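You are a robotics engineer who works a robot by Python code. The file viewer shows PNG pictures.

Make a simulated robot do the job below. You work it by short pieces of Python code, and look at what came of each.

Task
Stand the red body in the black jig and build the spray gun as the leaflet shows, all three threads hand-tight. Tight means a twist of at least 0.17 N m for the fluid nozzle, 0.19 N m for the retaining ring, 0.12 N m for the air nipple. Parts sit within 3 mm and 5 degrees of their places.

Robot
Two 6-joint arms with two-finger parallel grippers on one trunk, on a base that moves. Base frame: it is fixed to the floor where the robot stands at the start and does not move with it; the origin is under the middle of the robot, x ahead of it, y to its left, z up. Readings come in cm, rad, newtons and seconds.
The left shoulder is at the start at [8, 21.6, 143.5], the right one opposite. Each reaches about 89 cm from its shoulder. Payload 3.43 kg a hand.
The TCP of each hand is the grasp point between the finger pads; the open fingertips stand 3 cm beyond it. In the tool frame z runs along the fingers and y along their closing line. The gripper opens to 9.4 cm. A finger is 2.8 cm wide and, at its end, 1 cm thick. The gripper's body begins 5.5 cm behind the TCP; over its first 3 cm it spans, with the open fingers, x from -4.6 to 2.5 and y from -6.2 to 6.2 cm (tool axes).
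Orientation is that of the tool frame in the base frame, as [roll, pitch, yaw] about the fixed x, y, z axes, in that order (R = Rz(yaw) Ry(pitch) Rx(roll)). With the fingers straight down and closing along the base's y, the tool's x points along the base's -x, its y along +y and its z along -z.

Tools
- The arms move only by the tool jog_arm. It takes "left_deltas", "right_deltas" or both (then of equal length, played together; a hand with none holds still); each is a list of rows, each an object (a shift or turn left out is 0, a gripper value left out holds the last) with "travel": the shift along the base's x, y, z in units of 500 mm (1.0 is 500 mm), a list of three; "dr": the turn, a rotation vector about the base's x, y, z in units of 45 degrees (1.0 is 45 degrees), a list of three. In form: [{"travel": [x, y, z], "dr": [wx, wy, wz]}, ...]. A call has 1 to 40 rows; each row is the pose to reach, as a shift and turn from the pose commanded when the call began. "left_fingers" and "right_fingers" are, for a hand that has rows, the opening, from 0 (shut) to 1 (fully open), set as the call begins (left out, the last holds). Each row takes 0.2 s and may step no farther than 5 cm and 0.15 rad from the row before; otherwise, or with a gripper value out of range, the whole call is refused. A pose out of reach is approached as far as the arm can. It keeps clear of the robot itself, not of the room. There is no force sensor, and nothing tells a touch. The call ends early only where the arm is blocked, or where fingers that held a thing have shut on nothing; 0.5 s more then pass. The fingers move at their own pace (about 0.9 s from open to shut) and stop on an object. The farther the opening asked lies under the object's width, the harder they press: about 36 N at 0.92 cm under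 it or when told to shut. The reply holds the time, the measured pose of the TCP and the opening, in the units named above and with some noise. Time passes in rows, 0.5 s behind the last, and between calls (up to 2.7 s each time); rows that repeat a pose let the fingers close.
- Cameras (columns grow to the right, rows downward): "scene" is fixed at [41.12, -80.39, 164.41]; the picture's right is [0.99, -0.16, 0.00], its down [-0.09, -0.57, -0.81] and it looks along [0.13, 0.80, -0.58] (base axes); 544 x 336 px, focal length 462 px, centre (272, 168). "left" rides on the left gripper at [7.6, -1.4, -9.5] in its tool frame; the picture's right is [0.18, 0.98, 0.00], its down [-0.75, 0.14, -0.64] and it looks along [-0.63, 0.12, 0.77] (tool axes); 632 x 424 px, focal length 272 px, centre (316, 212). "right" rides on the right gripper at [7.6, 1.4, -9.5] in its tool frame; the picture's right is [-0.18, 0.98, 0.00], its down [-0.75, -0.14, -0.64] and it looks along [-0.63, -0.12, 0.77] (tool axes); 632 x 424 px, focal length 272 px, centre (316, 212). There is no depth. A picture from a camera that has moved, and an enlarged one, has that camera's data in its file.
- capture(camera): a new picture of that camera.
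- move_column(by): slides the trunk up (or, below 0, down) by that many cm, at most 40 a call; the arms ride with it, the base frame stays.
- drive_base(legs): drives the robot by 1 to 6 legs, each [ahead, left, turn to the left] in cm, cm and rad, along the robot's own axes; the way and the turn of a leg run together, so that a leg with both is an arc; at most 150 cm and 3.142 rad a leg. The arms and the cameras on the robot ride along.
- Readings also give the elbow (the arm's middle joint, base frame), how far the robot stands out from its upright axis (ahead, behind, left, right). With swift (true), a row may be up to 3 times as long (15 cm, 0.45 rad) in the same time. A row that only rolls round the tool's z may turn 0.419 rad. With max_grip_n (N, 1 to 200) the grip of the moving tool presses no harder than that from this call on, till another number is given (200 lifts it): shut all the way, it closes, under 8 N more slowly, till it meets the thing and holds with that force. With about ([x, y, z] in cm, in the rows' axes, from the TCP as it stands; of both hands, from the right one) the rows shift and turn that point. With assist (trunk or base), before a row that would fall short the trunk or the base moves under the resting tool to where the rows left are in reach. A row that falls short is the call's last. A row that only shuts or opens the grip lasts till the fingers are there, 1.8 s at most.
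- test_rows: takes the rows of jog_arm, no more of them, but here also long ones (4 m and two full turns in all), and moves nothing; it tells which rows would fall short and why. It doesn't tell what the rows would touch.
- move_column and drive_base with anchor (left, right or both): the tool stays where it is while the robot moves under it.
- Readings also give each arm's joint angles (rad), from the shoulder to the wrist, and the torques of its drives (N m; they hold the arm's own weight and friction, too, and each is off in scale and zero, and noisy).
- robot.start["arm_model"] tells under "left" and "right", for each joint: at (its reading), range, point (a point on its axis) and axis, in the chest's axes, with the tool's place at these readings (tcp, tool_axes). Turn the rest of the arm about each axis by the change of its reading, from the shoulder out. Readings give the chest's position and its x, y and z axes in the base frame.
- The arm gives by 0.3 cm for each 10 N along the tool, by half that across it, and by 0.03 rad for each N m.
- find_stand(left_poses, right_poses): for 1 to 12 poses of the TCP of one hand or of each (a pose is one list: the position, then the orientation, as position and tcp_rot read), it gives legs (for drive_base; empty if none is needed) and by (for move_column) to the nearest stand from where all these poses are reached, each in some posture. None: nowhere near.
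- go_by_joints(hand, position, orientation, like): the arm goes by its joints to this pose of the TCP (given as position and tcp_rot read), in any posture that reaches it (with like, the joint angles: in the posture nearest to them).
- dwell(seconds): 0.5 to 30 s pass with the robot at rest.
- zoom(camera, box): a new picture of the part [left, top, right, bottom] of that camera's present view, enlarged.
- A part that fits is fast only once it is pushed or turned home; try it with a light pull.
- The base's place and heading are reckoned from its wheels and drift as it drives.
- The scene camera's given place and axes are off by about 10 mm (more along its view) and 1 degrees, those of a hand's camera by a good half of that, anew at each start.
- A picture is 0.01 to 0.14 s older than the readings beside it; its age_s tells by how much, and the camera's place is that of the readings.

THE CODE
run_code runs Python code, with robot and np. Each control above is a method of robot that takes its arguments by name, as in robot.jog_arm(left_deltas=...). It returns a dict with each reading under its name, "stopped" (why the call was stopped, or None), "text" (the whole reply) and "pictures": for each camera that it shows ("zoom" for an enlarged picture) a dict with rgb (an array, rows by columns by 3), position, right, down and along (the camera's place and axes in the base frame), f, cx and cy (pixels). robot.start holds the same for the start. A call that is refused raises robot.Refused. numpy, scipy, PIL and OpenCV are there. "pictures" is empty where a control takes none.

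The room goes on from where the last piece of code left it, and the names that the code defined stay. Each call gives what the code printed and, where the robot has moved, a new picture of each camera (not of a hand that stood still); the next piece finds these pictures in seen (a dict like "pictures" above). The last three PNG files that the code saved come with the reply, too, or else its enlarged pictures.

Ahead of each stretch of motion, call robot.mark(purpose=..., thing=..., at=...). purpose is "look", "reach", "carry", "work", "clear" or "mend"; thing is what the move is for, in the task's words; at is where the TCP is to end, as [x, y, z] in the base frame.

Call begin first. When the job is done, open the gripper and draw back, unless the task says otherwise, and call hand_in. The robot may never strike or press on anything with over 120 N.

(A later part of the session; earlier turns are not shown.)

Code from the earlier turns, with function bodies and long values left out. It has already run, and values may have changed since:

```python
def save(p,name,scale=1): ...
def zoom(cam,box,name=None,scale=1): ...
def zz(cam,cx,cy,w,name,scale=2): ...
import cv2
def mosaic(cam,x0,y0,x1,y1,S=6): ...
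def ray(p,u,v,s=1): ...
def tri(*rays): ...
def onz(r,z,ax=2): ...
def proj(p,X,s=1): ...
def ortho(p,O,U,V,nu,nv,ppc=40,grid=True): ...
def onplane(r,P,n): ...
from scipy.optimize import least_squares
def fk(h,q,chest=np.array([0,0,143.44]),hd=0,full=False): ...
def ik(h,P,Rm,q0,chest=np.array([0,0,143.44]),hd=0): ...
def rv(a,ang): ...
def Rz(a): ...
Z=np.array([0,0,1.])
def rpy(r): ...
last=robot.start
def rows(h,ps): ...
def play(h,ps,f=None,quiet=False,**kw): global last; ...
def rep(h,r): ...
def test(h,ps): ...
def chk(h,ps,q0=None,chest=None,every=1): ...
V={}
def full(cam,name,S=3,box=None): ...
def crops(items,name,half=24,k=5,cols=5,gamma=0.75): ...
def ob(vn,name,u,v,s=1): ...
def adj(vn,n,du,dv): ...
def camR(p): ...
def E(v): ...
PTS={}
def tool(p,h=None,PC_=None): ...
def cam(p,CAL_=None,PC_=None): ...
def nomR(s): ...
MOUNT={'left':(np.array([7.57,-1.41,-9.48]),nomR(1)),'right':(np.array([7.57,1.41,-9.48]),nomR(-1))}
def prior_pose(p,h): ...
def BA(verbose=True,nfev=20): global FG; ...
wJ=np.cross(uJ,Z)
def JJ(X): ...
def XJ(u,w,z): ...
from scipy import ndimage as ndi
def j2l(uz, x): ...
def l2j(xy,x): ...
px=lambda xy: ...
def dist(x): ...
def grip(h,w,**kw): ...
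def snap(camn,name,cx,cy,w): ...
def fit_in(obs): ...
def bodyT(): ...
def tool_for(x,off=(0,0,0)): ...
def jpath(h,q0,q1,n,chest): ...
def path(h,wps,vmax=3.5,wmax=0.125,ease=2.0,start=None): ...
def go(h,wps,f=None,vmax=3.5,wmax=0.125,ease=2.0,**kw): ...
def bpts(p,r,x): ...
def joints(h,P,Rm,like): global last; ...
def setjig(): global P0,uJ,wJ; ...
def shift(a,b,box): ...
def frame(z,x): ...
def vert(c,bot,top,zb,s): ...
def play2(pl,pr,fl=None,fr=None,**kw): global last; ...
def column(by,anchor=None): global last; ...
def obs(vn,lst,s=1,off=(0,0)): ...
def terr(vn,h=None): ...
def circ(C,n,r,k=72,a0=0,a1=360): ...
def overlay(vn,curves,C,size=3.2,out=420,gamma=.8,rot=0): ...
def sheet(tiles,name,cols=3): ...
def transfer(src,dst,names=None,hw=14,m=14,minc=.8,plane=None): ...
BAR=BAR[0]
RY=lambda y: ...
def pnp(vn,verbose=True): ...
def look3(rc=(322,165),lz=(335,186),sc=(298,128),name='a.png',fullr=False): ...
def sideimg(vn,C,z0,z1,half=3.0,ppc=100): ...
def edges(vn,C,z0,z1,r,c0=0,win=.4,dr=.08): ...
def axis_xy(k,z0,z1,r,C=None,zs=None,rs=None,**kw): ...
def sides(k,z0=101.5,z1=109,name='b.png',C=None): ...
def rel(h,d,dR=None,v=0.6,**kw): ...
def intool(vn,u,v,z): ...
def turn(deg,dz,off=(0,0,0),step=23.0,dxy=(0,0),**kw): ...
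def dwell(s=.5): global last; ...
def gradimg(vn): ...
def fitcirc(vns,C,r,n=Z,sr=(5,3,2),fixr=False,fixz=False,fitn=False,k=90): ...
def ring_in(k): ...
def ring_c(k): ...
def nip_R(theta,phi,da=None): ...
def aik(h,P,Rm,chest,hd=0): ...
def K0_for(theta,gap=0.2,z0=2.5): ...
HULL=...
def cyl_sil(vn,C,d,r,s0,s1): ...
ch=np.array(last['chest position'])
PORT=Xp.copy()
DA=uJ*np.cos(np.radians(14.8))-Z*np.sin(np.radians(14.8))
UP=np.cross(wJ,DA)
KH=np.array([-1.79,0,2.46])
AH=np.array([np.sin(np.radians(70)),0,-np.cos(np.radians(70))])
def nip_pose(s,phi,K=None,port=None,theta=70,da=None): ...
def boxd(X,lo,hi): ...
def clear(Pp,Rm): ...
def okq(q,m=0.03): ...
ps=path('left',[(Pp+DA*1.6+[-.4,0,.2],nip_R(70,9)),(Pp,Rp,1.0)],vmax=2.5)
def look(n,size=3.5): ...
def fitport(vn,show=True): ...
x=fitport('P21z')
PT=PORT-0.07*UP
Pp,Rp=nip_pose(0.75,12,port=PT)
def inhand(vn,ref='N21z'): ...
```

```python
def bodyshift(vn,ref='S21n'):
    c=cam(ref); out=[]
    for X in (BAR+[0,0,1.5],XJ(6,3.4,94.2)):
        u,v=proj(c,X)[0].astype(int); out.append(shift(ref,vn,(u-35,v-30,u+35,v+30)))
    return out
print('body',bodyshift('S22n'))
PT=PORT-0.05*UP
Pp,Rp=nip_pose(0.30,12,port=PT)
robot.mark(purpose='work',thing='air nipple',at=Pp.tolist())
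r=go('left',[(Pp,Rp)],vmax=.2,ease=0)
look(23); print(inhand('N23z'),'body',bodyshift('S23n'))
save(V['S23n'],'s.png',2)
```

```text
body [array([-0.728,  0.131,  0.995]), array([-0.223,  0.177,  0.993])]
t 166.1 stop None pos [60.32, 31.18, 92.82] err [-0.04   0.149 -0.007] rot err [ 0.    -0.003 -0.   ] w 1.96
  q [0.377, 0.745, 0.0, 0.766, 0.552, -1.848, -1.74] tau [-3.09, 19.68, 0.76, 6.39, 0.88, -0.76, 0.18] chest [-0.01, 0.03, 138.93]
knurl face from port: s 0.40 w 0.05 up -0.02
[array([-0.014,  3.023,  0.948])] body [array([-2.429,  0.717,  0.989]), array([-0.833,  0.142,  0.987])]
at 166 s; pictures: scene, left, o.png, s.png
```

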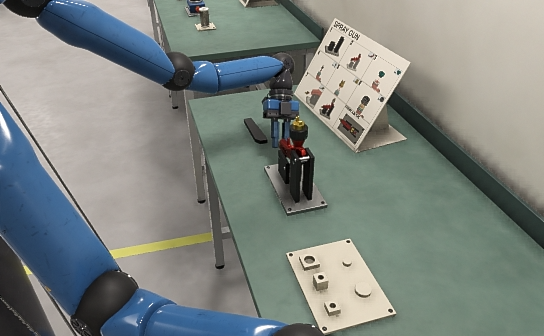

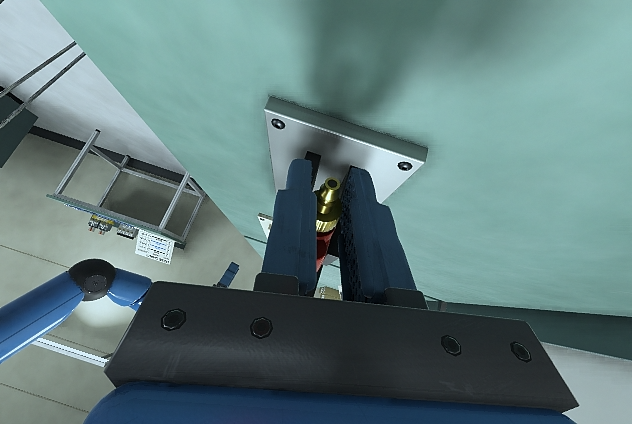

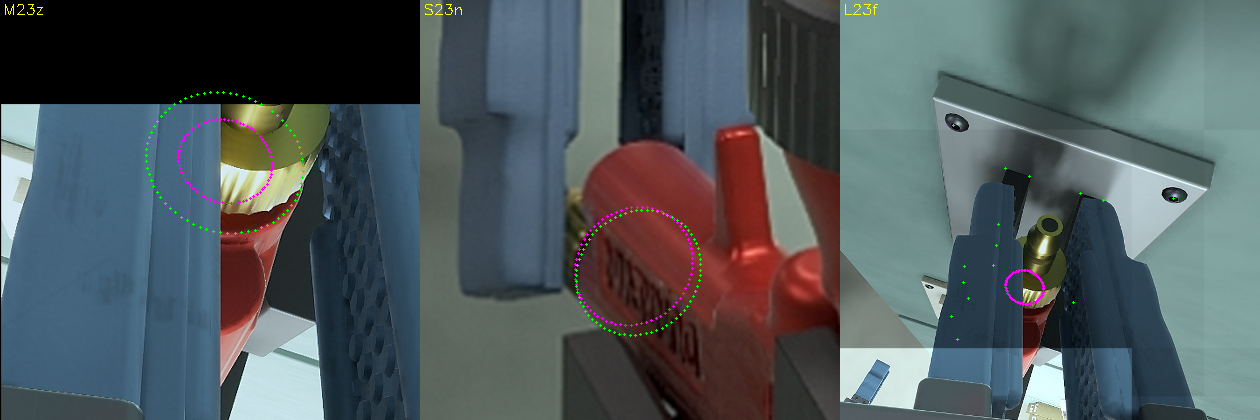

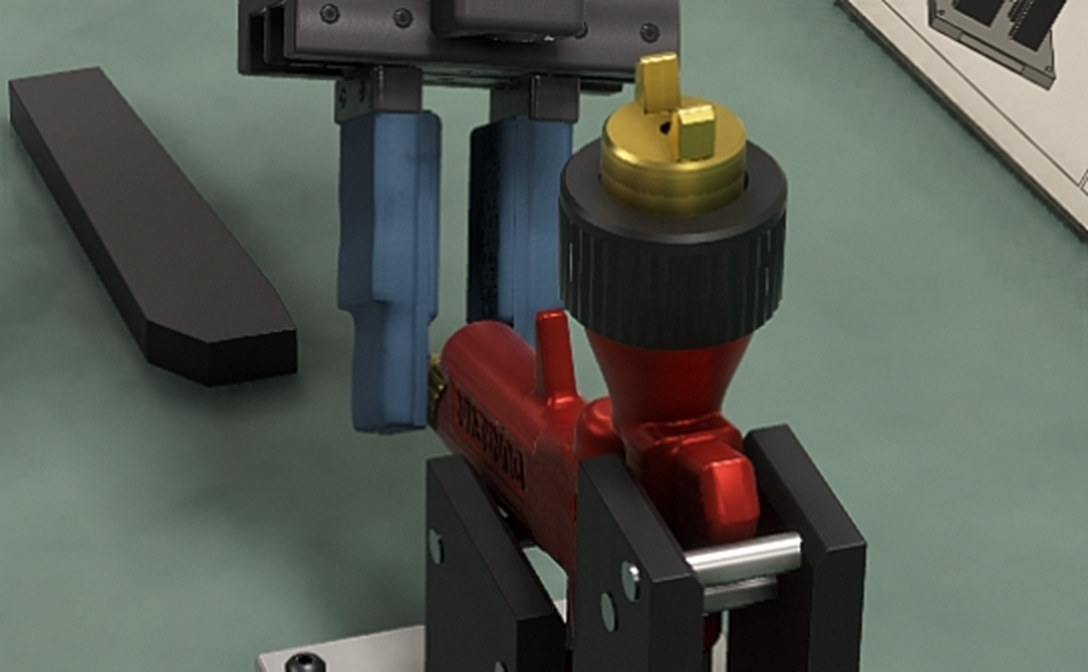

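```python
def arc(ph0,ph1,s0,s1,K=None,port=None,step=7.0,ease=1.5):
    T=abs(ph1-ph0)/step; w=min(ease,T); n=max(1,int(np.ceil(T+w-1e-2))); out=[]
    for k in range(1,n+1):
        c=k*(T+w)/n; t=np.clip(np.linspace(c-w,c,15),0,T).mean()/T
        out.append(nip_pose(s0+(s1-s0)*t,ph0+(ph1-ph0)*t,K=K,port=port))
    return out
for ph in (-40,-50,-60,-65,-70):
    Pq,Rq=nip_pose(.1,ph,port=PT); X=Pq+HULL[12:20]@Rq.T; i=X[:,2].argmin(); print(ph,HULL[12+i],X[i],X[:,0].max(),X[:,1].max(),aik('left',Pq,Rq,ch))
def boxedges(lo,hi):
    import itertools
    out=[]
    for a in range(3):
        for m in itertools.product((0,1),repeat=2):
            for t in np.linspace(0,1,12):
                v=list(m); v.insert(a,t); out.append(np.array(lo)+(np.array(hi)-lo)*v)
    return np.array(out)
B=boxedges([6.5,-4.3,-12.5],[11,1,-8])
P,Rm=tool(V['Sn0'],'left')
sheet([overlay('Sn0',[P+B@Rm.T],P+Rm@[8.5,-1.5,-10],6,out=600)],'o.png',1)
```

```text
-40 [11.  -4.3 -8. ] [51.573 42.312 89.3  ] 55.4745440931417 45.65219823654994 [ 0.443  0.157  0.     1.569  0.79  -1.243 -1.984]
-50 [11.  -4.3 -8. ] [51.474 41.988 88.137] 54.705781693944914 45.200402809702666 [ 0.447  0.082  0.     1.586  0.895 -1.061 -2.13 ]
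-60 [11.  -4.3 -8. ] [51.584 41.692 86.969] 54.047990604726834 44.72316047973454 [ 0.445  0.024  0.     1.563  1.062 -0.884 -2.338]
-65 [11.  -4.3 -8. ] [51.717 41.557 86.393] 53.767104232147005 44.47950995809495 [ 0.441  0.003  0.     1.537  1.179 -0.805 -2.476]
-70 [11.  -4.3 -8. ] [51.901 41.432 85.829] 53.521157474875 44.2349720133454 [ 0.435 -0.011  0.     1.501  1.325 -0.739 -2.642]
at 166 s; pictures: o.png
```

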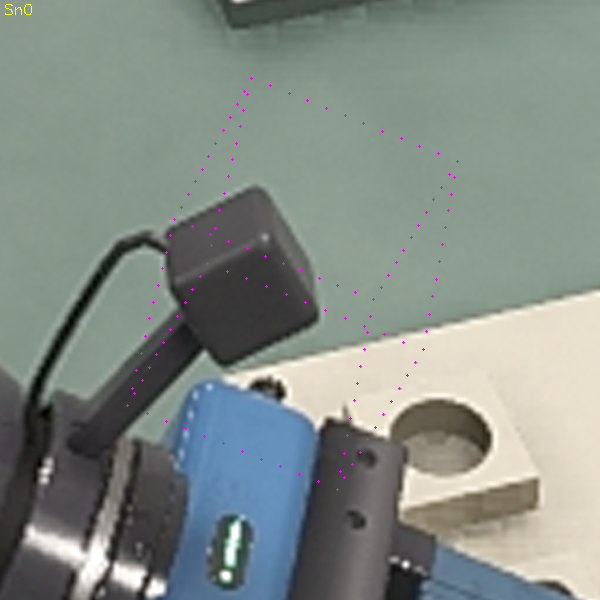

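```python
t_,Rc_=MOUNT['left']
B=t_+boxedges([-1.3,-1.3,-2.6],[1.3,1.3,0])@Rc_.T
sheet([overlay('Sn0',[P+B@Rm.T],P+Rm@[8.5,-1.5,-10],6,out=600),overlay('Sn0',[P+boxedges([-2.6,-5.4,-11.5],[2.6,5.4,-5.5])@Rm.T,P+HULL[28:]@Rm.T],P+Rm@[0,0,-12],15,out=600)],'o.png',2)
for ph in (-60,-65,-70,-75,-78):
    Pq,Rq=nip_pose(.1,ph,port=PT); X=Pq+B@Rq.T; i=X[:,2].argmin(); Y=Pq+np.delete(HULL,range(12,20),0)@Rq.T; j=Y[:,2].argmin(); print(ph,X[i],Y[j],aik('left',Pq,Rq,ch))
```

```text
-60 [49.633 41.958 89.301] [59.986 29.804 87.705] [ 0.445  0.024  0.     1.563  1.062 -0.884 -2.338]
-65 [49.573 41.751 88.557] [60.296 29.846 87.702] [ 0.441  0.003  0.     1.537  1.179 -0.805 -2.476]
-70 [49.579 41.552 87.808] [52.233 32.718 87.238] [ 0.435 -0.011  0.     1.501  1.325 -0.739 -2.642]
-75 [49.653 41.363 87.061] [52.545 32.597 86.62 ] [ 0.427 -0.019  0.     1.455  1.5   -0.69  -2.838]
-78 [49.729 41.254 86.615] [52.758 32.531 86.262] [ 0.421 -0.02   0.     1.423  1.618 -0.673 -2.967]
at 166 s; pictures: o.png
```

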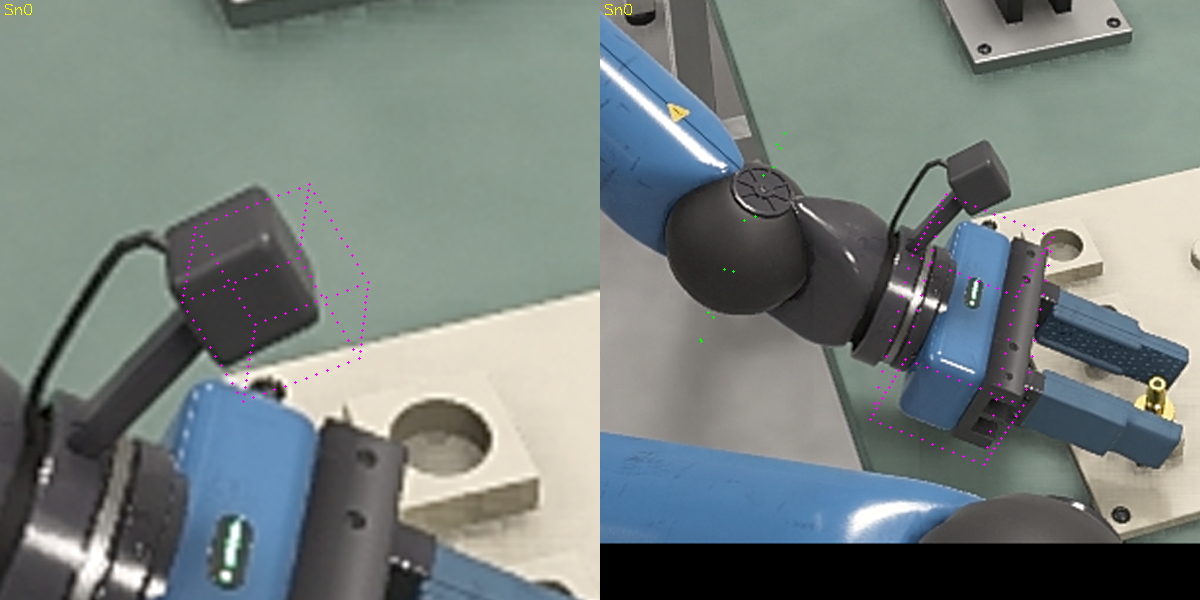

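```python
def axis_err(r,ph=None,K=None):
    Pm=np.array(r['left_position']); Rm=rpy(r['left_tcp_rot']); d=Pm+Rm@(KH if K is None else K)-PORT; return np.round([d@DA,d@wJ,d@UP],2)
def quick(n):
    snap('left',f'N{n}z',335,190,105); snap('left',f'P{n}z',325,235,105); snap('scene',f'S{n}n',288,140,90)
    P,Rm=tool(V[f'N{n}z']); d=P+Rm@KH-PORT
    print(n,'t',last['clock'],'s,w,up',np.round([d@DA,d@wJ,d@UP],2),'w',last['left_grip_width'],'tau',last['left_joint torques'],'tip',inhand(f'N{n}z')[0],'body',*bodyshift(f'S{n}n'))
robot.mark(purpose='work',thing='air nipple',at=nip_pose(.27,-70,port=PT)[0].tolist())
r=play('left',arc(12,-30,.30,.28,port=PT,step=6)); quick(24)
sheet([V[k]['rgb'] for k in ('N23z','P23z','N24z','P24z')],'o.png',2)
```

```text
t 168.4 stop None pos [59.1, 30.88, 92.7] err [-0.078  0.082  0.052] rot err [-0.001  0.003 -0.003] w 1.96
  q [0.442, 0.25, 0.0, 1.51, 0.723, -1.421, -1.887] tau [-2.06, 13.74, 0.64, 8.11, 1.33, 0.17, 0.12] chest [-0.04, 0.07, 138.94]
24 t 168.4 s,w,up [ 0.34 -0.   -0.02] w 1.96 tau [-2.06, 13.74, 0.64, 8.11, 1.33, 0.17, 0.12] tip [-0.309  2.044  0.752] body [-5.57   0.909  0.983] [-0.969  0.728  0.943]
Traceback (most recent call last):
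  File "code104", line 9, in <module>
    sheet([V[k]['rgb'] for k in ('N23z','P23z','N24z','P24z')],'o.png',2)
           ~^^^
KeyError: 'P23z'
at 168 s; pictures: scene, left, 1194_zoom.png, 1195_zoom.png, 1196_zoom.png
```

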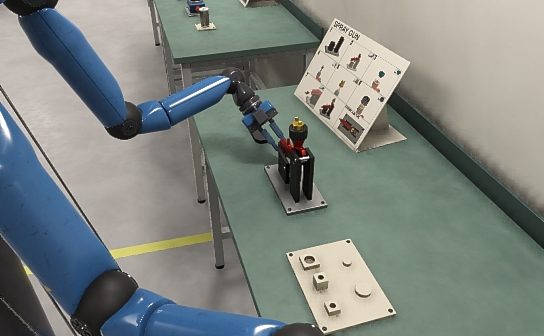

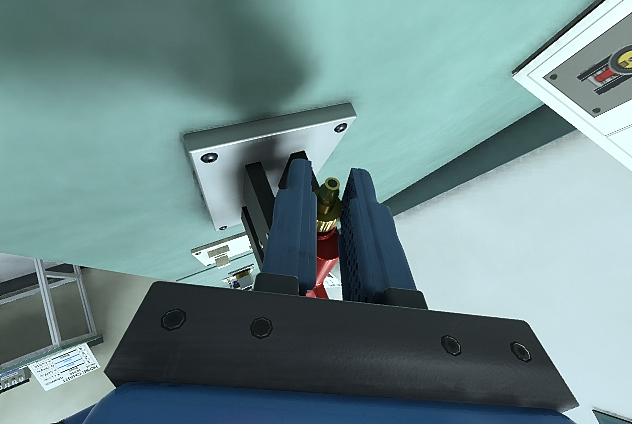

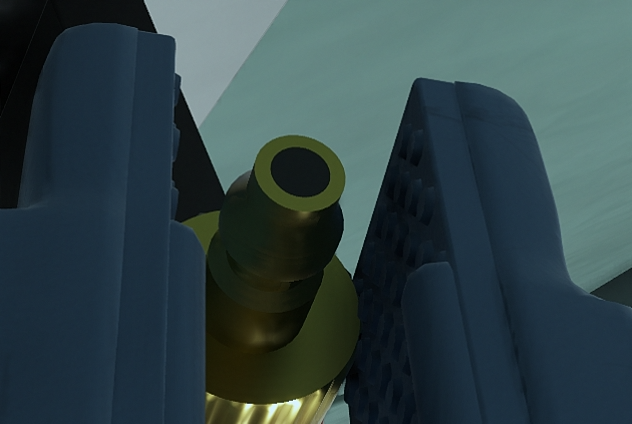

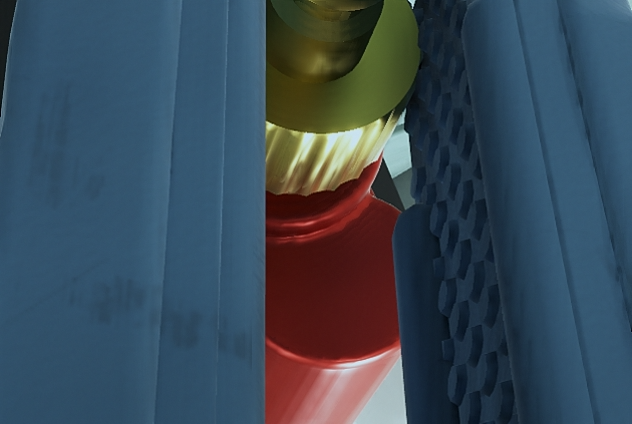

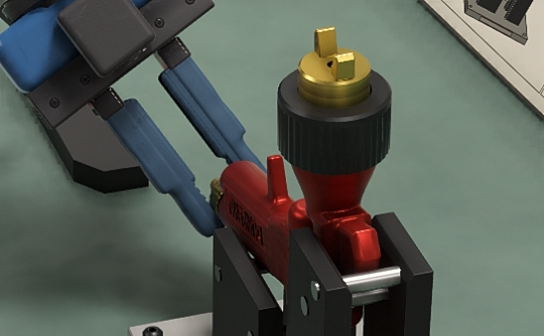

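```python
r=play('left',arc(-30,-70,.28,.27,port=PT,step=6)); quick(25)
p=snap('scene','S25w',250,140,130); save(p,'s.png',2)
sheet([V[k]['rgb'] for k in ('N24z','P24z','N25z','P25z')],'o.png',2)
```

```text
t 170.5 stop None pos [58.41, 30.59, 91.82] err [-0.06  0.13  0.03] rot err [0.002 0.003 0.003] w 1.96
  q [0.442, -0.012, 0.0, 1.503, 1.318, -0.745, -2.639] tau [-2.99, 10.02, 0.92, 8.53, 1.14, -0.38, 0.23] chest [-0.01, 0.08, 138.93]
25 t 170.5 s,w,up [ 0.38 -0.01 -0.04] w 1.96 tau [-2.99, 10.02, 0.92, 8.53, 1.14, -0.38, 0.23] tip [-0.24   1.921  0.709] body [-8.224  1.368  0.971] [-1.915  0.748  0.917]
at 170 s; pictures: scene, left, s.png, o.png
```

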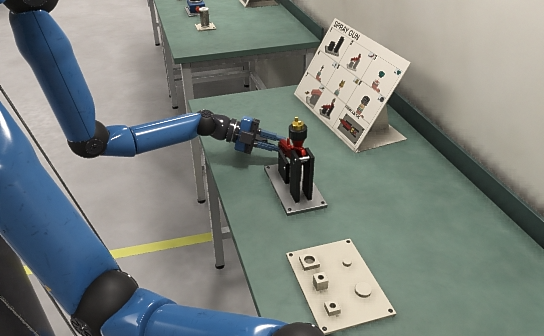

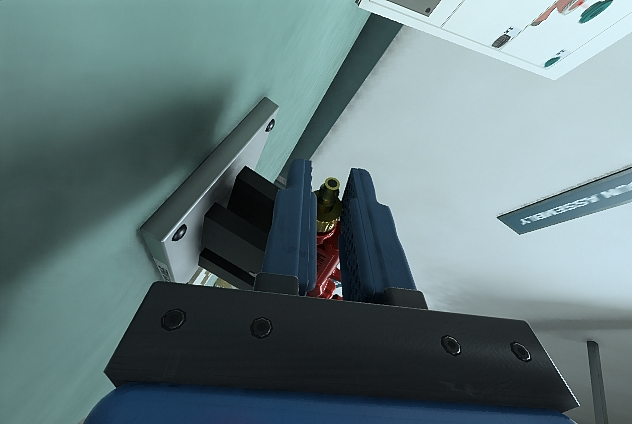

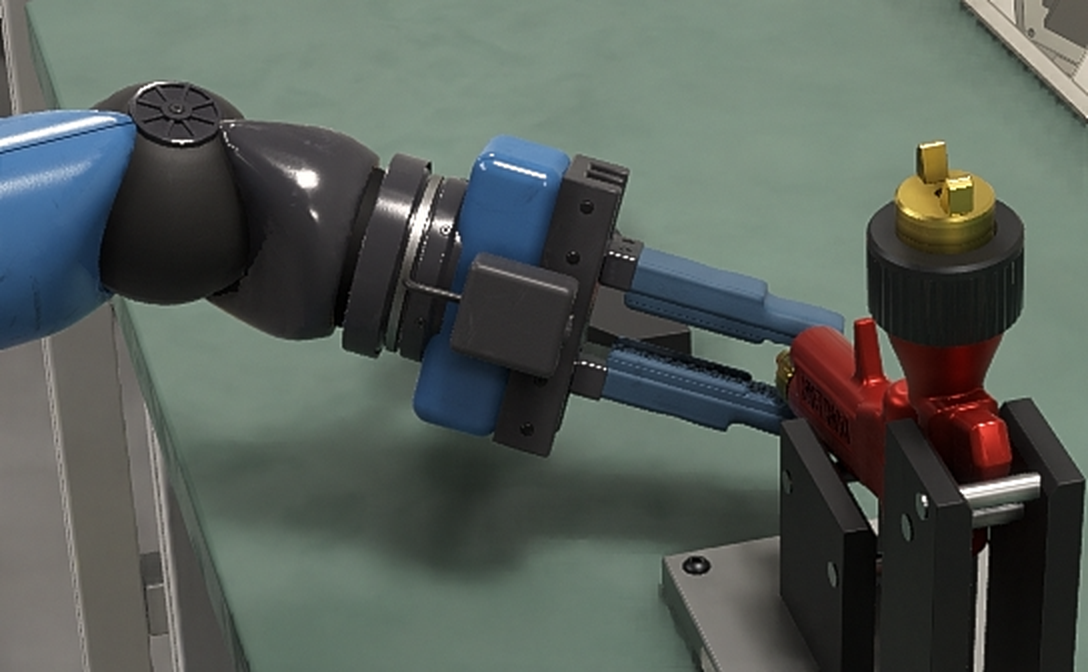

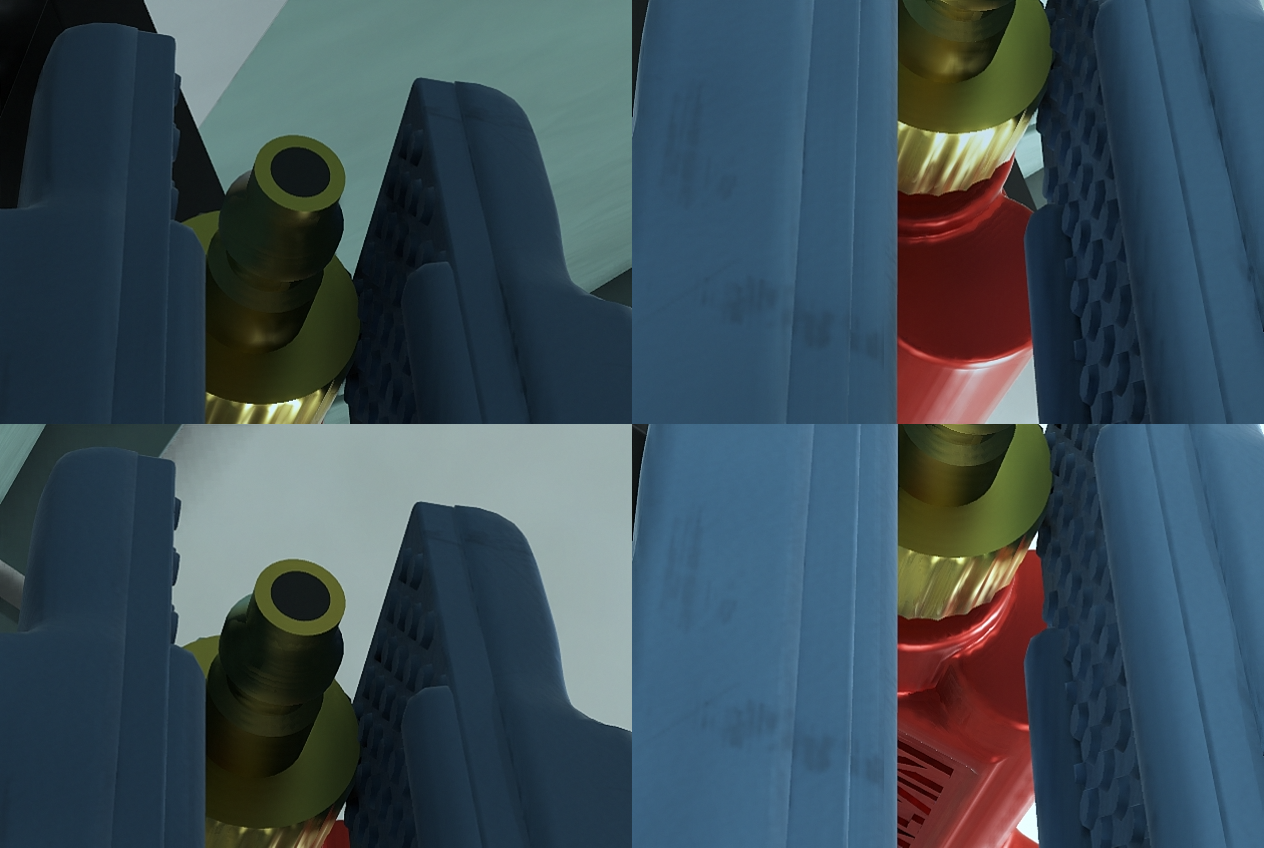

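```python
Pq,Rq=nip_pose(.52,-70,port=PT)
r=play('left',[(Pq,Rq)]); quick(26)
print('port ring shift in hand view',shift('P25z','P26z',(275,205,375,300)))
sheet([V[k]['rgb'] for k in ('N25z','P25z','N26z','P26z')],'o.png',2)
```

```text
t 170.9 stop None pos [58.41, 30.63, 91.81] err [-0.027 -0.07   0.084] rot err [0.002 0.005 0.001] w 1.96
  q [0.447, -0.009, 0.0, 1.499, 1.319, -0.75, -2.641] tau [-0.42, 10.29, 0.62, 7.7, 0.8, -0.27, 0.34] chest [0.03, -0.18, 139.01]
26 t 170.9 s,w,up [0.52 0.02 0.01] w 1.96 tau [-0.42, 10.29, 0.62, 7.7, 0.8, -0.27, 0.34] tip [-0.147  1.906  0.714] body [-7.929  1.375  0.971] [-1.932  0.652  0.92 ]
port ring shift in hand view [ 0.53  -0.183  0.978]
at 171 s; pictures: scene, o.png
```

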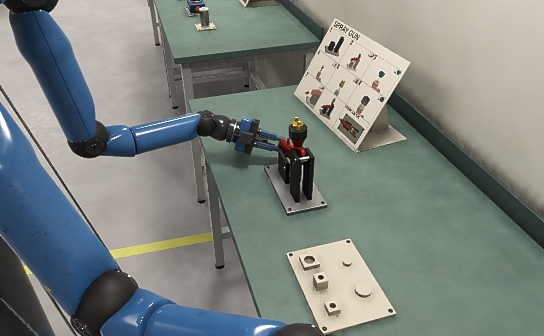

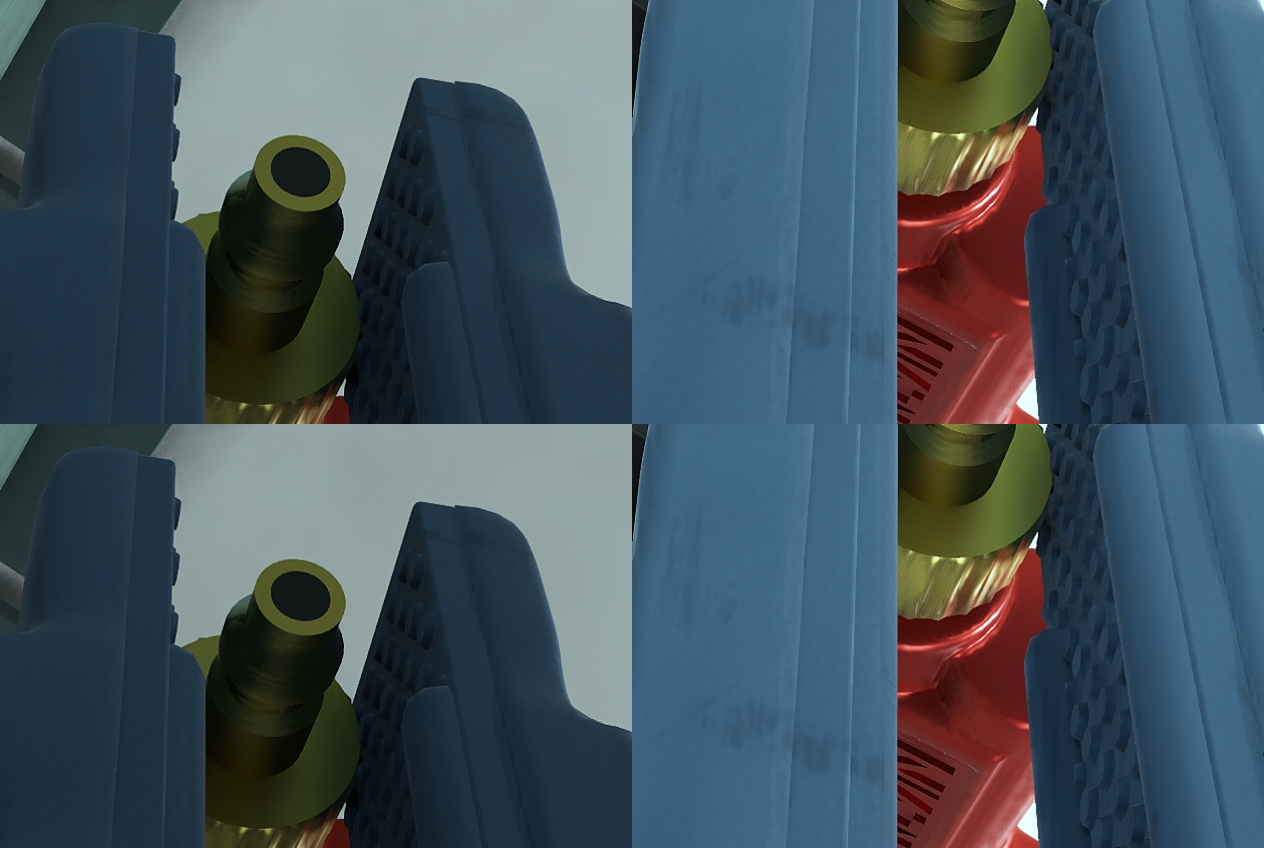

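```python
Pq,Rq=nip_pose(.72,-70,port=PT)
r=play('left',[(Pq,Rq)]); quick(27)
print('port ring shift in hand view',shift('P25z','P27z',(275,205,375,300)))
sheet([V[k]['rgb'] for k in ('N25z','P25z','N27z','P27z')],'o.png',2)
```

```text
t 171.5 stop None pos [58.42, 30.6, 91.81] err [ 0.009 -0.291  0.135] rot err [ 0.004  0.003 -0.002] w 1.96
  q [0.45, -0.007, 0.0, 1.496, 1.326, -0.756, -2.649] tau [1.15, 8.81, 0.56, 7.4, 0.5, 0.32, 0.18] chest [-0.03, -0.18, 138.94]
27 t 171.5 s,w,up [ 0.46 -0.03  0.07] w 1.96 tau [1.15, 8.81, 0.56, 7.4, 0.5, 0.32, 0.18] tip [-0.141  2.534  0.709] body [-7.593  1.294  0.972] [-1.966  0.57   0.921]
port ring shift in hand view [ 0.66  -0.058  0.977]
at 171 s; pictures: scene, o.png
```

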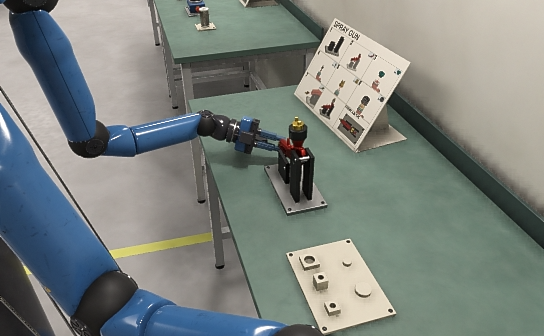

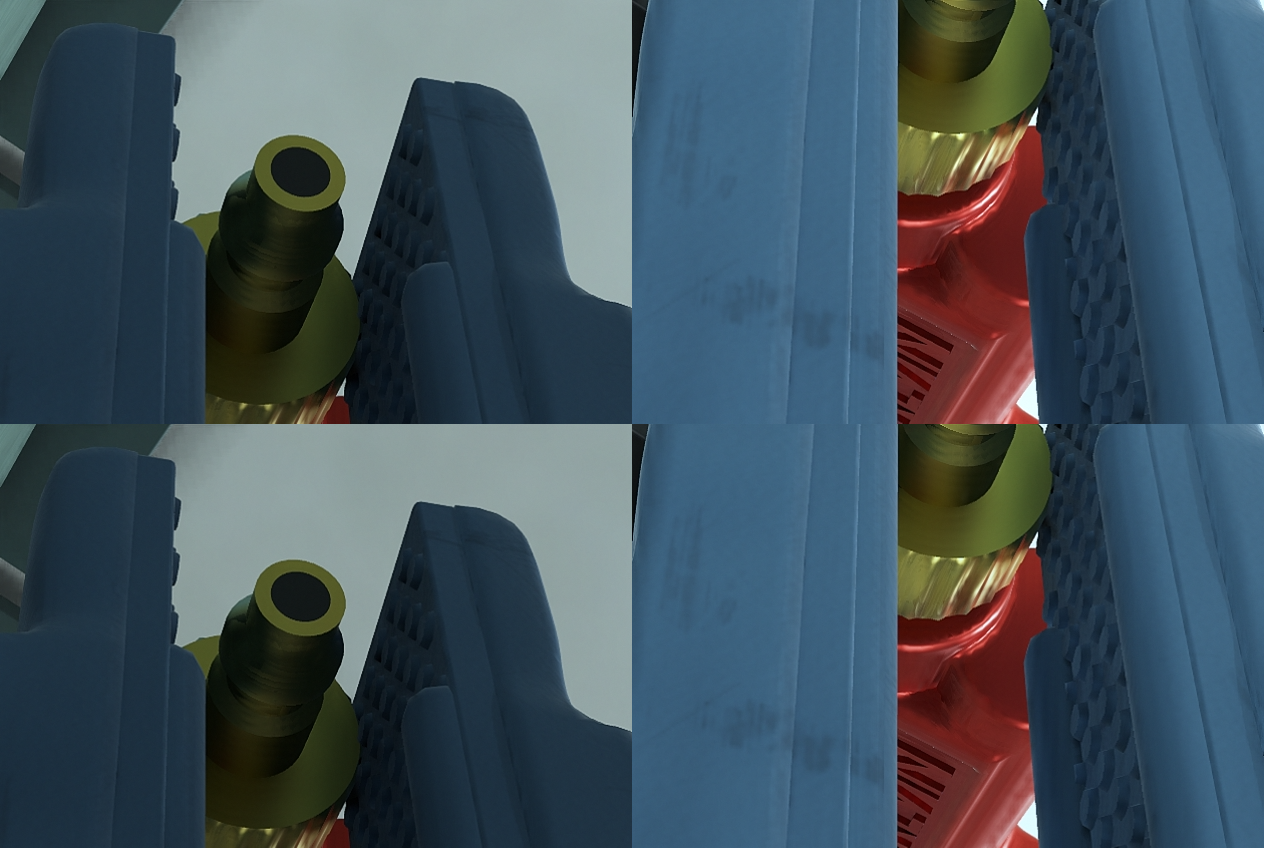

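```python
PT=PORT-0.03*UP
r=play('left',[nip_pose(.42,-70,port=PT)]*2,f=3.3)
assert r['left_grip_width']>2.5 or grip('left',3.3)['left_grip_width']>2.5
robot.mark(purpose='work',thing='air nipple',at=nip_pose(.38,15,port=PT)[0].tolist())
r=play('left',arc(-70,15,.42,.38,port=PT,step=8.4)); quick(28)
def tiploc(vn):
    P,Rm=tool(V[vn]); A=Rm@AH; Kw=P+Rm@KH; c=cam(vn); e1=Rm[:,1]; e2=np.cross(e1,A); x=np.zeros(2)
    # dark bore of the barb tip, then the bright rim
    uv0=proj(c,Kw+3.21*A)[0]; g=cv2.GaussianBlur(c['rgb'].astype(np.float32),(0,0),1.2); ye=(g[...,0]+g[...,1])/2-g[...,2]
    ring=proj(c,circ(Kw+3.21*A,A,.30,40))-uv0; inn=np.vstack([proj(c,circ(Kw+3.21*A,A,rr,20))-uv0 for rr in (.08,.19)])
    best=max(((np.percentile(ndi.map_coordinates(ye,(ring+uv0+[i,j]-.5).T[::-1],order=1),20)-np.percentile(ndi.map_coordinates(ye,(inn+uv0+[i,j]-.5).T[::-1],order=1),85)+.3*(ndi.map_coordinates(ye,(ring+uv0+[i,j]-.5).T[::-1],order=1).mean()-ndi.map_coordinates(ye,(inn+uv0+[i,j]-.5).T[::-1],order=1).mean()),i,j) for i in range(-40,41,2) for j in range(-50,51,2)))
    X=onplane(ray(c,*(uv0+best[1:])),Kw+3.21*A,A)-(Kw+3.21*A); return best[1:],np.round([X@e1,X@e2],3)
print(tiploc('N27z'),tiploc('N28z'))
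sheet([V[k]['rgb'] for k in ('N23z','P21z','N28z','P28z')],'o.png',2)
```

```text
t 172.2 stop None pos [58.44, 30.65, 91.77] err [-0.01   0.041 -0.001] rot err [ 0.004  0.003 -0.002] w 3.34
  q [0.447, -0.009, 0.0, 1.497, 1.325, -0.752, -2.648] tau [-1.23, 9.59, 1.31, 7.77, 0.75, -0.16, 0.21] chest [0.04, -0.08, 139.01]
t 175.1 stop None pos [60.44, 31.12, 92.83] err [0.005 0.001 0.024] rot err [-0.002 -0.001 -0.001] w 3.34
  q [0.372, 0.806, 0.0, 0.642, 0.538, -1.843, -1.751] tau [-0.96, 20.51, 0.33, 7.14, 0.47, -0.73, 0.23] chest [0.03, -0.11, 139.01]
28 t 175.1 s,w,up [ 0.41 -0.04 -0.02] w 3.34 tau [-0.96, 20.51, 0.33, 7.14, 0.47, -0.73, 0.23] tip [5.368 4.82  0.887] body [-7.32   1.336  0.978] [-1.792  0.433  0.928]
((0, 0), array([0., 0.])) ((6, 2), array([0.048, 0.01 ]))
at 175 s; pictures: scene, left, o.png
```

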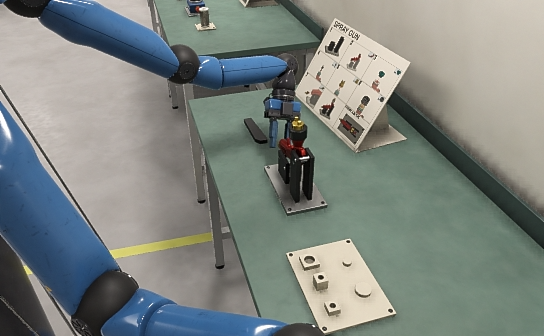

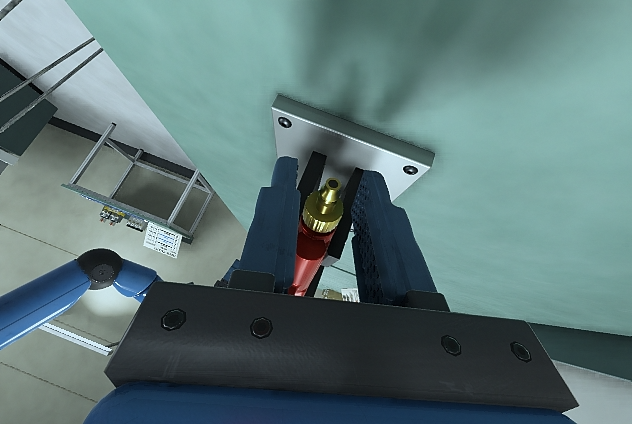

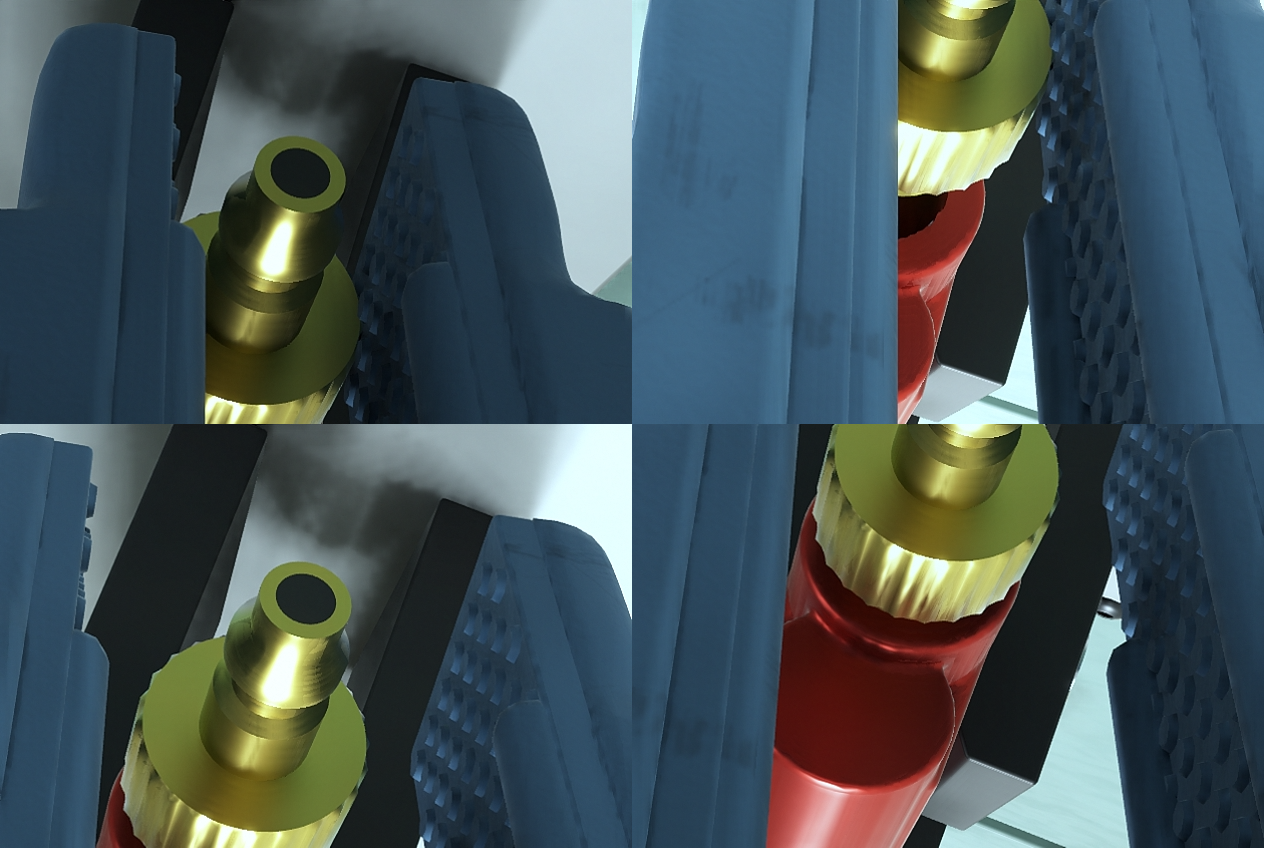

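```python
PT=PORT-0.03*UP-0.02*wJ
NS={'n':1,'deg':82}
def s_of(deg): return max(0.15,0.42-0.15*deg/360)
def stroke(back=True,g=28,ph1=-70):
    n=NS['n']+1; d=NS['deg']
    robot.mark(purpose='work',thing='air nipple',at=nip_pose(s_of(d+85),ph1,port=PT)[0].tolist())
    r=grip('left',0,max_grip_n=g,quiet=True); assert 1.8<r['left_grip_width']<2.2,r['left_grip_width']
    quick(f'a{n}')
    r=play('left',arc(15,ph1,s_of(d),s_of(d)-.035,port=PT,step=7.8),quiet=True); assert not r['stopped']
    quick(f'b{n}'); NS['n']=n; NS['deg']=d+15-ph1
    if back: swing()
def swing():
    n=NS['n']; d=NS['deg']
    r=grip('left',3.3,quiet=True); assert r['left_grip_width']>2.8
    r=play('left',arc(-70,15,s_of(d),s_of(d),port=PT,step=8.4),quiet=True); assert not r['stopped']
    quick(f'c{n}'); t=tiploc(f'Nc{n}z'); print('   tip',t); assert np.abs(t[1]).max()<.3
for _ in range(2): stroke()
sheet([V[f'P{a}{n}z']['rgb'][:320,150:470] for n in (2,3) for a in 'abc'],'o.png',3)
```

```text
a2 t 176.7 s,w,up [ 0.39 -0.03  0.  ] w 1.99 tau [-1.51, 20.83, 0.47, 6.47, 0.25, -0.4, 0.17] tip [ 2.214 -6.681  0.9  ] body [-7.482  1.379  0.973] [-2.187  0.475  0.958]
b2 t 179.7 s,w,up [ 0.35 -0.05  0.01] w 1.99 tau [-1.28, 9.41, 0.6, 7.87, 0.6, -0.33, 0.21] tip [ 4.072 -5.305  0.714] body [-8.081  1.425  0.968] [-2.057  0.63   0.918]
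c2 t 183.6 s,w,up [ 0.31 -0.08 -0.03] w 3.26 tau [-1.63, 20.73, 0.54, 5.93, 0.45, -0.67, 0.14] tip [14.117  3.642  0.901] body [-7.673  1.336  0.975] [-1.763  0.433  0.939]
   tip ((16, 2), array([ 0.128, -0.005]))
a3 t 184.9 s,w,up [ 0.39 -0.04 -0.08] w 1.97 tau [-1.05, 21.89, 0.86, 7.83, 0.69, -0.76, 0.29] tip [0.608 3.431 0.878] body [-7.434  1.313  0.976] [-2.187  0.458  0.96 ]
b3 t 188.0 s,w,up [ 0.34  0.05 -0.03] w 1.97 tau [-1.35, 11.41, 0.84, 9.5, 1.06, 0.33, 0.27] tip [3.492 2.548 0.708] body [-6.505  1.239  0.978] [-1.725  0.125  0.926]
c3 t 191.6 s,w,up [ 0.27 -0.04 -0.01] w 3.28 tau [-1.3, 20.94, 0.86, 6.9, 0.47, -0.81, 0.29] tip [10.168  3.23   0.889] body [-6.048  1.091  0.988] [-1.161  0.542  0.939]
   tip ((10, 0), array([ 0.079, -0.015]))
at 192 s; pictures: scene, o.png
```

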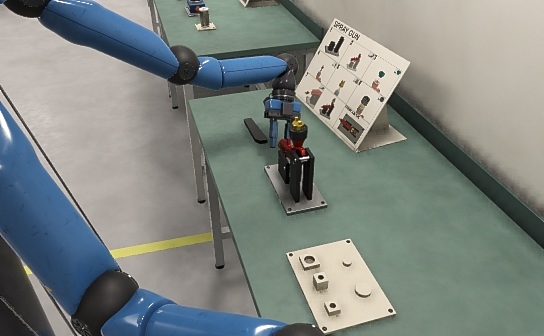

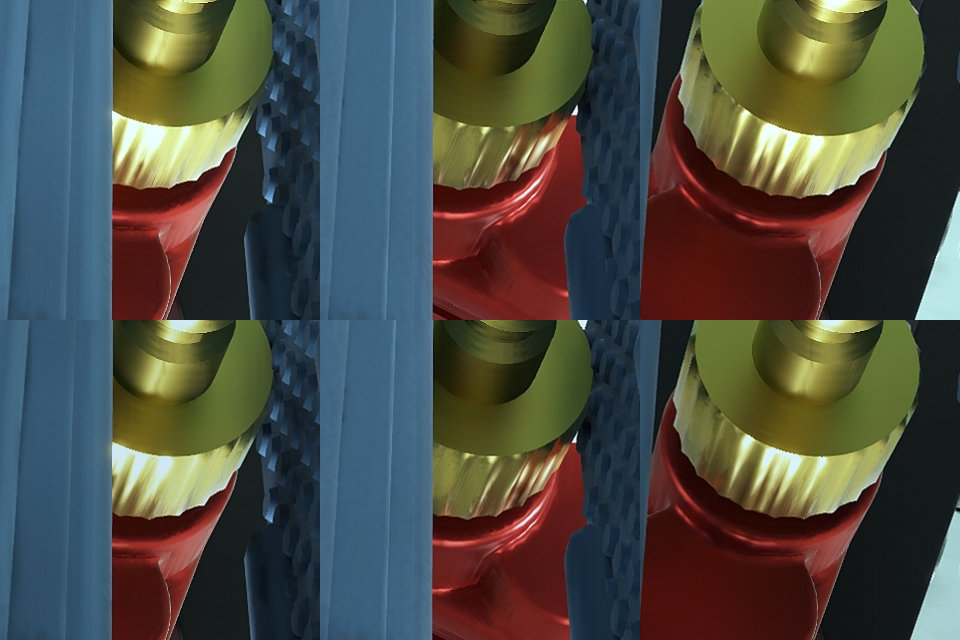

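```python
PT=PORT-0.03*UP+0.02*wJ
def tipfit(vn):
    P,Rm=tool(V[vn]); A=Rm@AH; Kw=P+Rm@KH; t=tiploc(vn)[1]; e1=Rm[:,1]; e2=np.cross(e1,A); c=cam(vn); x=t.astype(float)
    for s_ in (3,2):
        uv=proj(c,circ(Kw+3.21*A+x[0]*e1+x[1]*e2,A,.235,60)); tt=np.roll(uv,-1,0)-np.roll(uv,1,0); nn=np.c_[tt[:,1],-tt[:,0]]; nn/=np.linalg.norm(nn,axis=1)[:,None]
        ts=np.arange(-s_,s_+.01,.2); q=uv[:,None]+ts[None,:,None]*nn[:,None]-.5; gx,gy=gradimg(vn)
        g=np.abs(ndi.map_coordinates(gx[...,1],[q[...,1],q[...,0]],order=1)*nn[:,:1]+ndi.map_coordinates(gy[...,1],[q[...,1],q[...,0]],order=1)*nn[:,1:]); D=uv+ts[g.argmax(1)][:,None]*nn
        x=least_squares(lambda x:((proj(c,circ(Kw+3.21*A+x[0]*e1+x[1]*e2,A,.235,60))-D)*nn).sum(1),x,loss='soft_l1').x
    return Kw+x[0]*e1+x[1]*e2,A,e1,e2
def teeth(n,a0=-2,a1=58):
    Kw,A,e1,e2=tipfit(f'N{n}z'); c=cam(f'P{n}z'); im=cv2.GaussianBlur(c['rgb'].astype(np.float32),(0,0),.8); g=(im[...,1]+3)/(im[...,0]+12)
    if (c['position']-Kw)@e2<0: e2=-e2
    an=np.radians(np.arange(a0,a1,.5)); rs=np.arange(.85,1.3,.004); rr=[]
    for a in an:
        uv=proj(c,Kw+rs[:,None]*(np.cos(a)*e2+np.sin(a)*e1))-.5; v=ndi.map_coordinates(g,uv.T[::-1],order=1); k=np.where(v>.6)[0]; rr.append(rs[k[-1]] if len(k) else np.nan)
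    return np.degrees(an),np.array(rr)
def phase(n,per=15):
    a,rr=teeth(n); ok=np.isfinite(rr)&(np.abs(rr-np.nanmedian(rr))<.08); a,rr=a[ok],rr[ok]; M=np.c_[np.cos(2*np.pi*a/per),np.sin(2*np.pi*a/per),np.ones_like(a),a,a*a]; x=np.linalg.lstsq(M,rr,rcond=None)[0]
    return round(float(np.arctan2(x[1],x[0])/2/np.pi*per%per),1),round(float(np.hypot(*x[:2])),4),round(float(np.std(M@x-rr)),4)
for per in (12,12.86,13.85,15,16.36,18,20): print(per,[phase(n,per) for n in (24,25,28,'a2','b2','c2','a3','b3','c3')])
def gap(n,ref=28):
    a=shift(f'P{ref}z',f'P{n}z',(265,105,385,150)); b=shift(f'P{ref}z',f'P{n}z',(230,208,350,262)); return np.round(b-a,2)[:2],a[2].round(2),b[2].round(2)
c=cam('P28z'); print('px per cm of advance',proj(c,PORT+UP*1.0+1.2*DA)-proj(c,PORT+UP*1.0+.2*DA))
print(gap('c2'),gap('c3'))
```

```text
12 [(4.8, 0.0058, 0.0137), (3.5, 0.003, 0.0132), (7.4, 0.0066, 0.0066), (7.2, 0.0056, 0.0057), (5.0, 0.0047, 0.0122), (0.4, 0.0075, 0.006), (0.2, 0.0074, 0.0062), (9.0, 0.007, 0.0105), (2.0, 0.003, 0.0085)]
12.86 [(3.4, 0.009, 0.0128), (2.8, 0.0048, 0.0129), (6.9, 0.0085, 0.0055), (6.7, 0.0072, 0.0048), (6.7, 0.0047, 0.0122), (11.8, 0.0081, 0.0054), (11.7, 0.0086, 0.0053), (8.9, 0.0088, 0.0099), (0.9, 0.0059, 0.0079)]
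13.85 [(2.2, 0.0121, 0.0117), (1.8, 0.009, 0.0119), (6.3, 0.0099, 0.0044), (6.1, 0.0085, 0.0038), (5.7, 0.0125, 0.0093), (11.0, 0.0087, 0.005), (11.0, 0.0095, 0.0046), (8.9, 0.0122, 0.0082), (13.7, 0.0088, 0.0066)]
15 [(0.7, 0.0129, 0.0113), (15.0, 0.0139, 0.0099), (5.4, 0.0106, 0.0038), (5.1, 0.009, 0.0034), (4.1, 0.0155, 0.006), (10.1, 0.0092, 0.0049), (10.4, 0.0102, 0.0044), (8.1, 0.0168, 0.0048), (13.6, 0.0105, 0.0054)]
16.36 [(15.3, 0.0105, 0.0122), (13.9, 0.0139, 0.0095), (4.3, 0.0103, 0.0044), (4.1, 0.0087, 0.0038), (2.5, 0.0164, 0.0064), (9.2, 0.0086, 0.0055), (9.7, 0.0096, 0.0052), (6.9, 0.013, 0.0072), (13.5, 0.0108, 0.005)]
18 [(15.2, 0.0065, 0.0136), (14.0, 0.0133, 0.0099), (3.2, 0.0086, 0.0057), (3.1, 0.0075, 0.0047), (0.1, 0.0109, 0.0106), (7.9, 0.0071, 0.0063), (8.6, 0.0075, 0.0064), (6.7, 0.0122, 0.0084), (13.6, 0.0103, 0.0053)]
20 [(17.8, 0.0022, 0.0142), (13.7, 0.0148, 0.0098), (2.2, 0.0065, 0.0068), (2.1, 0.0062, 0.0055), (19.7, 0.0046, 0.0122), (5.9, 0.0065, 0.0067), (6.9, 0.0059, 0.0071), (5.7, 0.01, 0.0095), (14.0, 0.0102, 0.0059)]
px per cm of advance [[ 18.973 -49.093]]
(array([-1.79, -1.67]), np.float64(0.9), np.float64(0.97)) (array([ 8.01, -0.86]), np.float64(0.9), np.float64(0.97))
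at 192 s; pictures: none, as the robot has not moved
```

```python
for _ in range(5):
    stroke(back=False); n=NS['n']; pa,pb=phase(f'a{n}'),phase(f'b{n}'); d=(pb[0]-pa[0]+7.5)%15-7.5; print('   stroke',n,NS['deg'],'phase',pa,pb,'d',round(d,1))
    if abs(d+1)>2.8: break
    swing(); print('   c phase',phase(f'c{n}'),'gap',gap(f'c{n}'))
sheet([V[k]['rgb'][:320,150:470] for k in ['P28z']+[f'Pc{i}z' for i in range(2,NS['n']+1)] if k in V],'o.png',4)
```

```text
a4 t 192.9 s,w,up [ 0.3  -0.06 -0.04] w 1.96 tau [-0.65, 21.21, 0.54, 6.64, 0.52, -0.58, 0.07] tip [0.445 0.193 0.871] body [-6.079  1.094  0.989] [-2.164  0.439  0.971]
b4 t 195.8 s,w,up [ 0.33  0.01 -0.06] w 1.96 tau [-1.07, 10.63, 1.24, 8.51, 0.68, -0.01, 0.28] tip [2.977 0.293 0.713] body [-4.102  0.863  0.985] [-1.15   0.481  0.939]
   stroke 4 337 phase (0.2, 0.0098, 0.0044) (14.2, 0.0169, 0.011) d -1.0
c4 t 199.5 s,w,up [ 0.27  0.02 -0.01] w 3.25 tau [-1.28, 20.28, 0.03, 5.97, 0.47, -0.56, 0.23] tip [ 8.714 11.07   0.891] body [-4.036  0.827  0.99 ] [-0.909  0.372  0.955]
   tip ((10, 10), array([0.082, 0.081]))
   c phase (3.9, 0.0097, 0.0035) gap (array([ 1.  , -5.44]), np.float64(0.99), np.float64(0.98))
a5 t 201.1 s,w,up [ 0.28  0.02 -0.04] w 1.96 tau [-1.72, 22.0, 1.08, 6.73, 0.87, -0.75, 0.19] tip [4.032 4.212 0.895] body [-3.428  0.76   0.988] [-0.876  0.203  0.98 ]
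b5 t 204.0 s,w,up [ 0.21  0.07 -0.02] w 1.94 tau [-0.51, 10.41, 0.6, 8.44, 1.03, 0.0, 0.21] tip [1.562 2.247 0.713] body [-7.01   1.23   0.977] [-1.968  0.467  0.925]
numpy/_core/_methods.py:222: RuntimeWarning: Degrees of freedom <= 0 for slice
  ret = _var(a, axis=axis, dtype=dtype, out=out, ddof=ddof,
numpy/_core/_methods.py:180: RuntimeWarning: invalid value encountered in divide
  arrmean = um.true_divide(arrmean, div, out=arrmean,
numpy/_core/_methods.py:214: RuntimeWarning: invalid value encountered in scalar divide
  ret = ret.dtype.type(ret / rcount)
   stroke 5 422 phase (0.0, 0.0, nan) (5.2, 0.0193, 0.0121) d 5.2
at 204 s; pictures: scene, left, o.png
```

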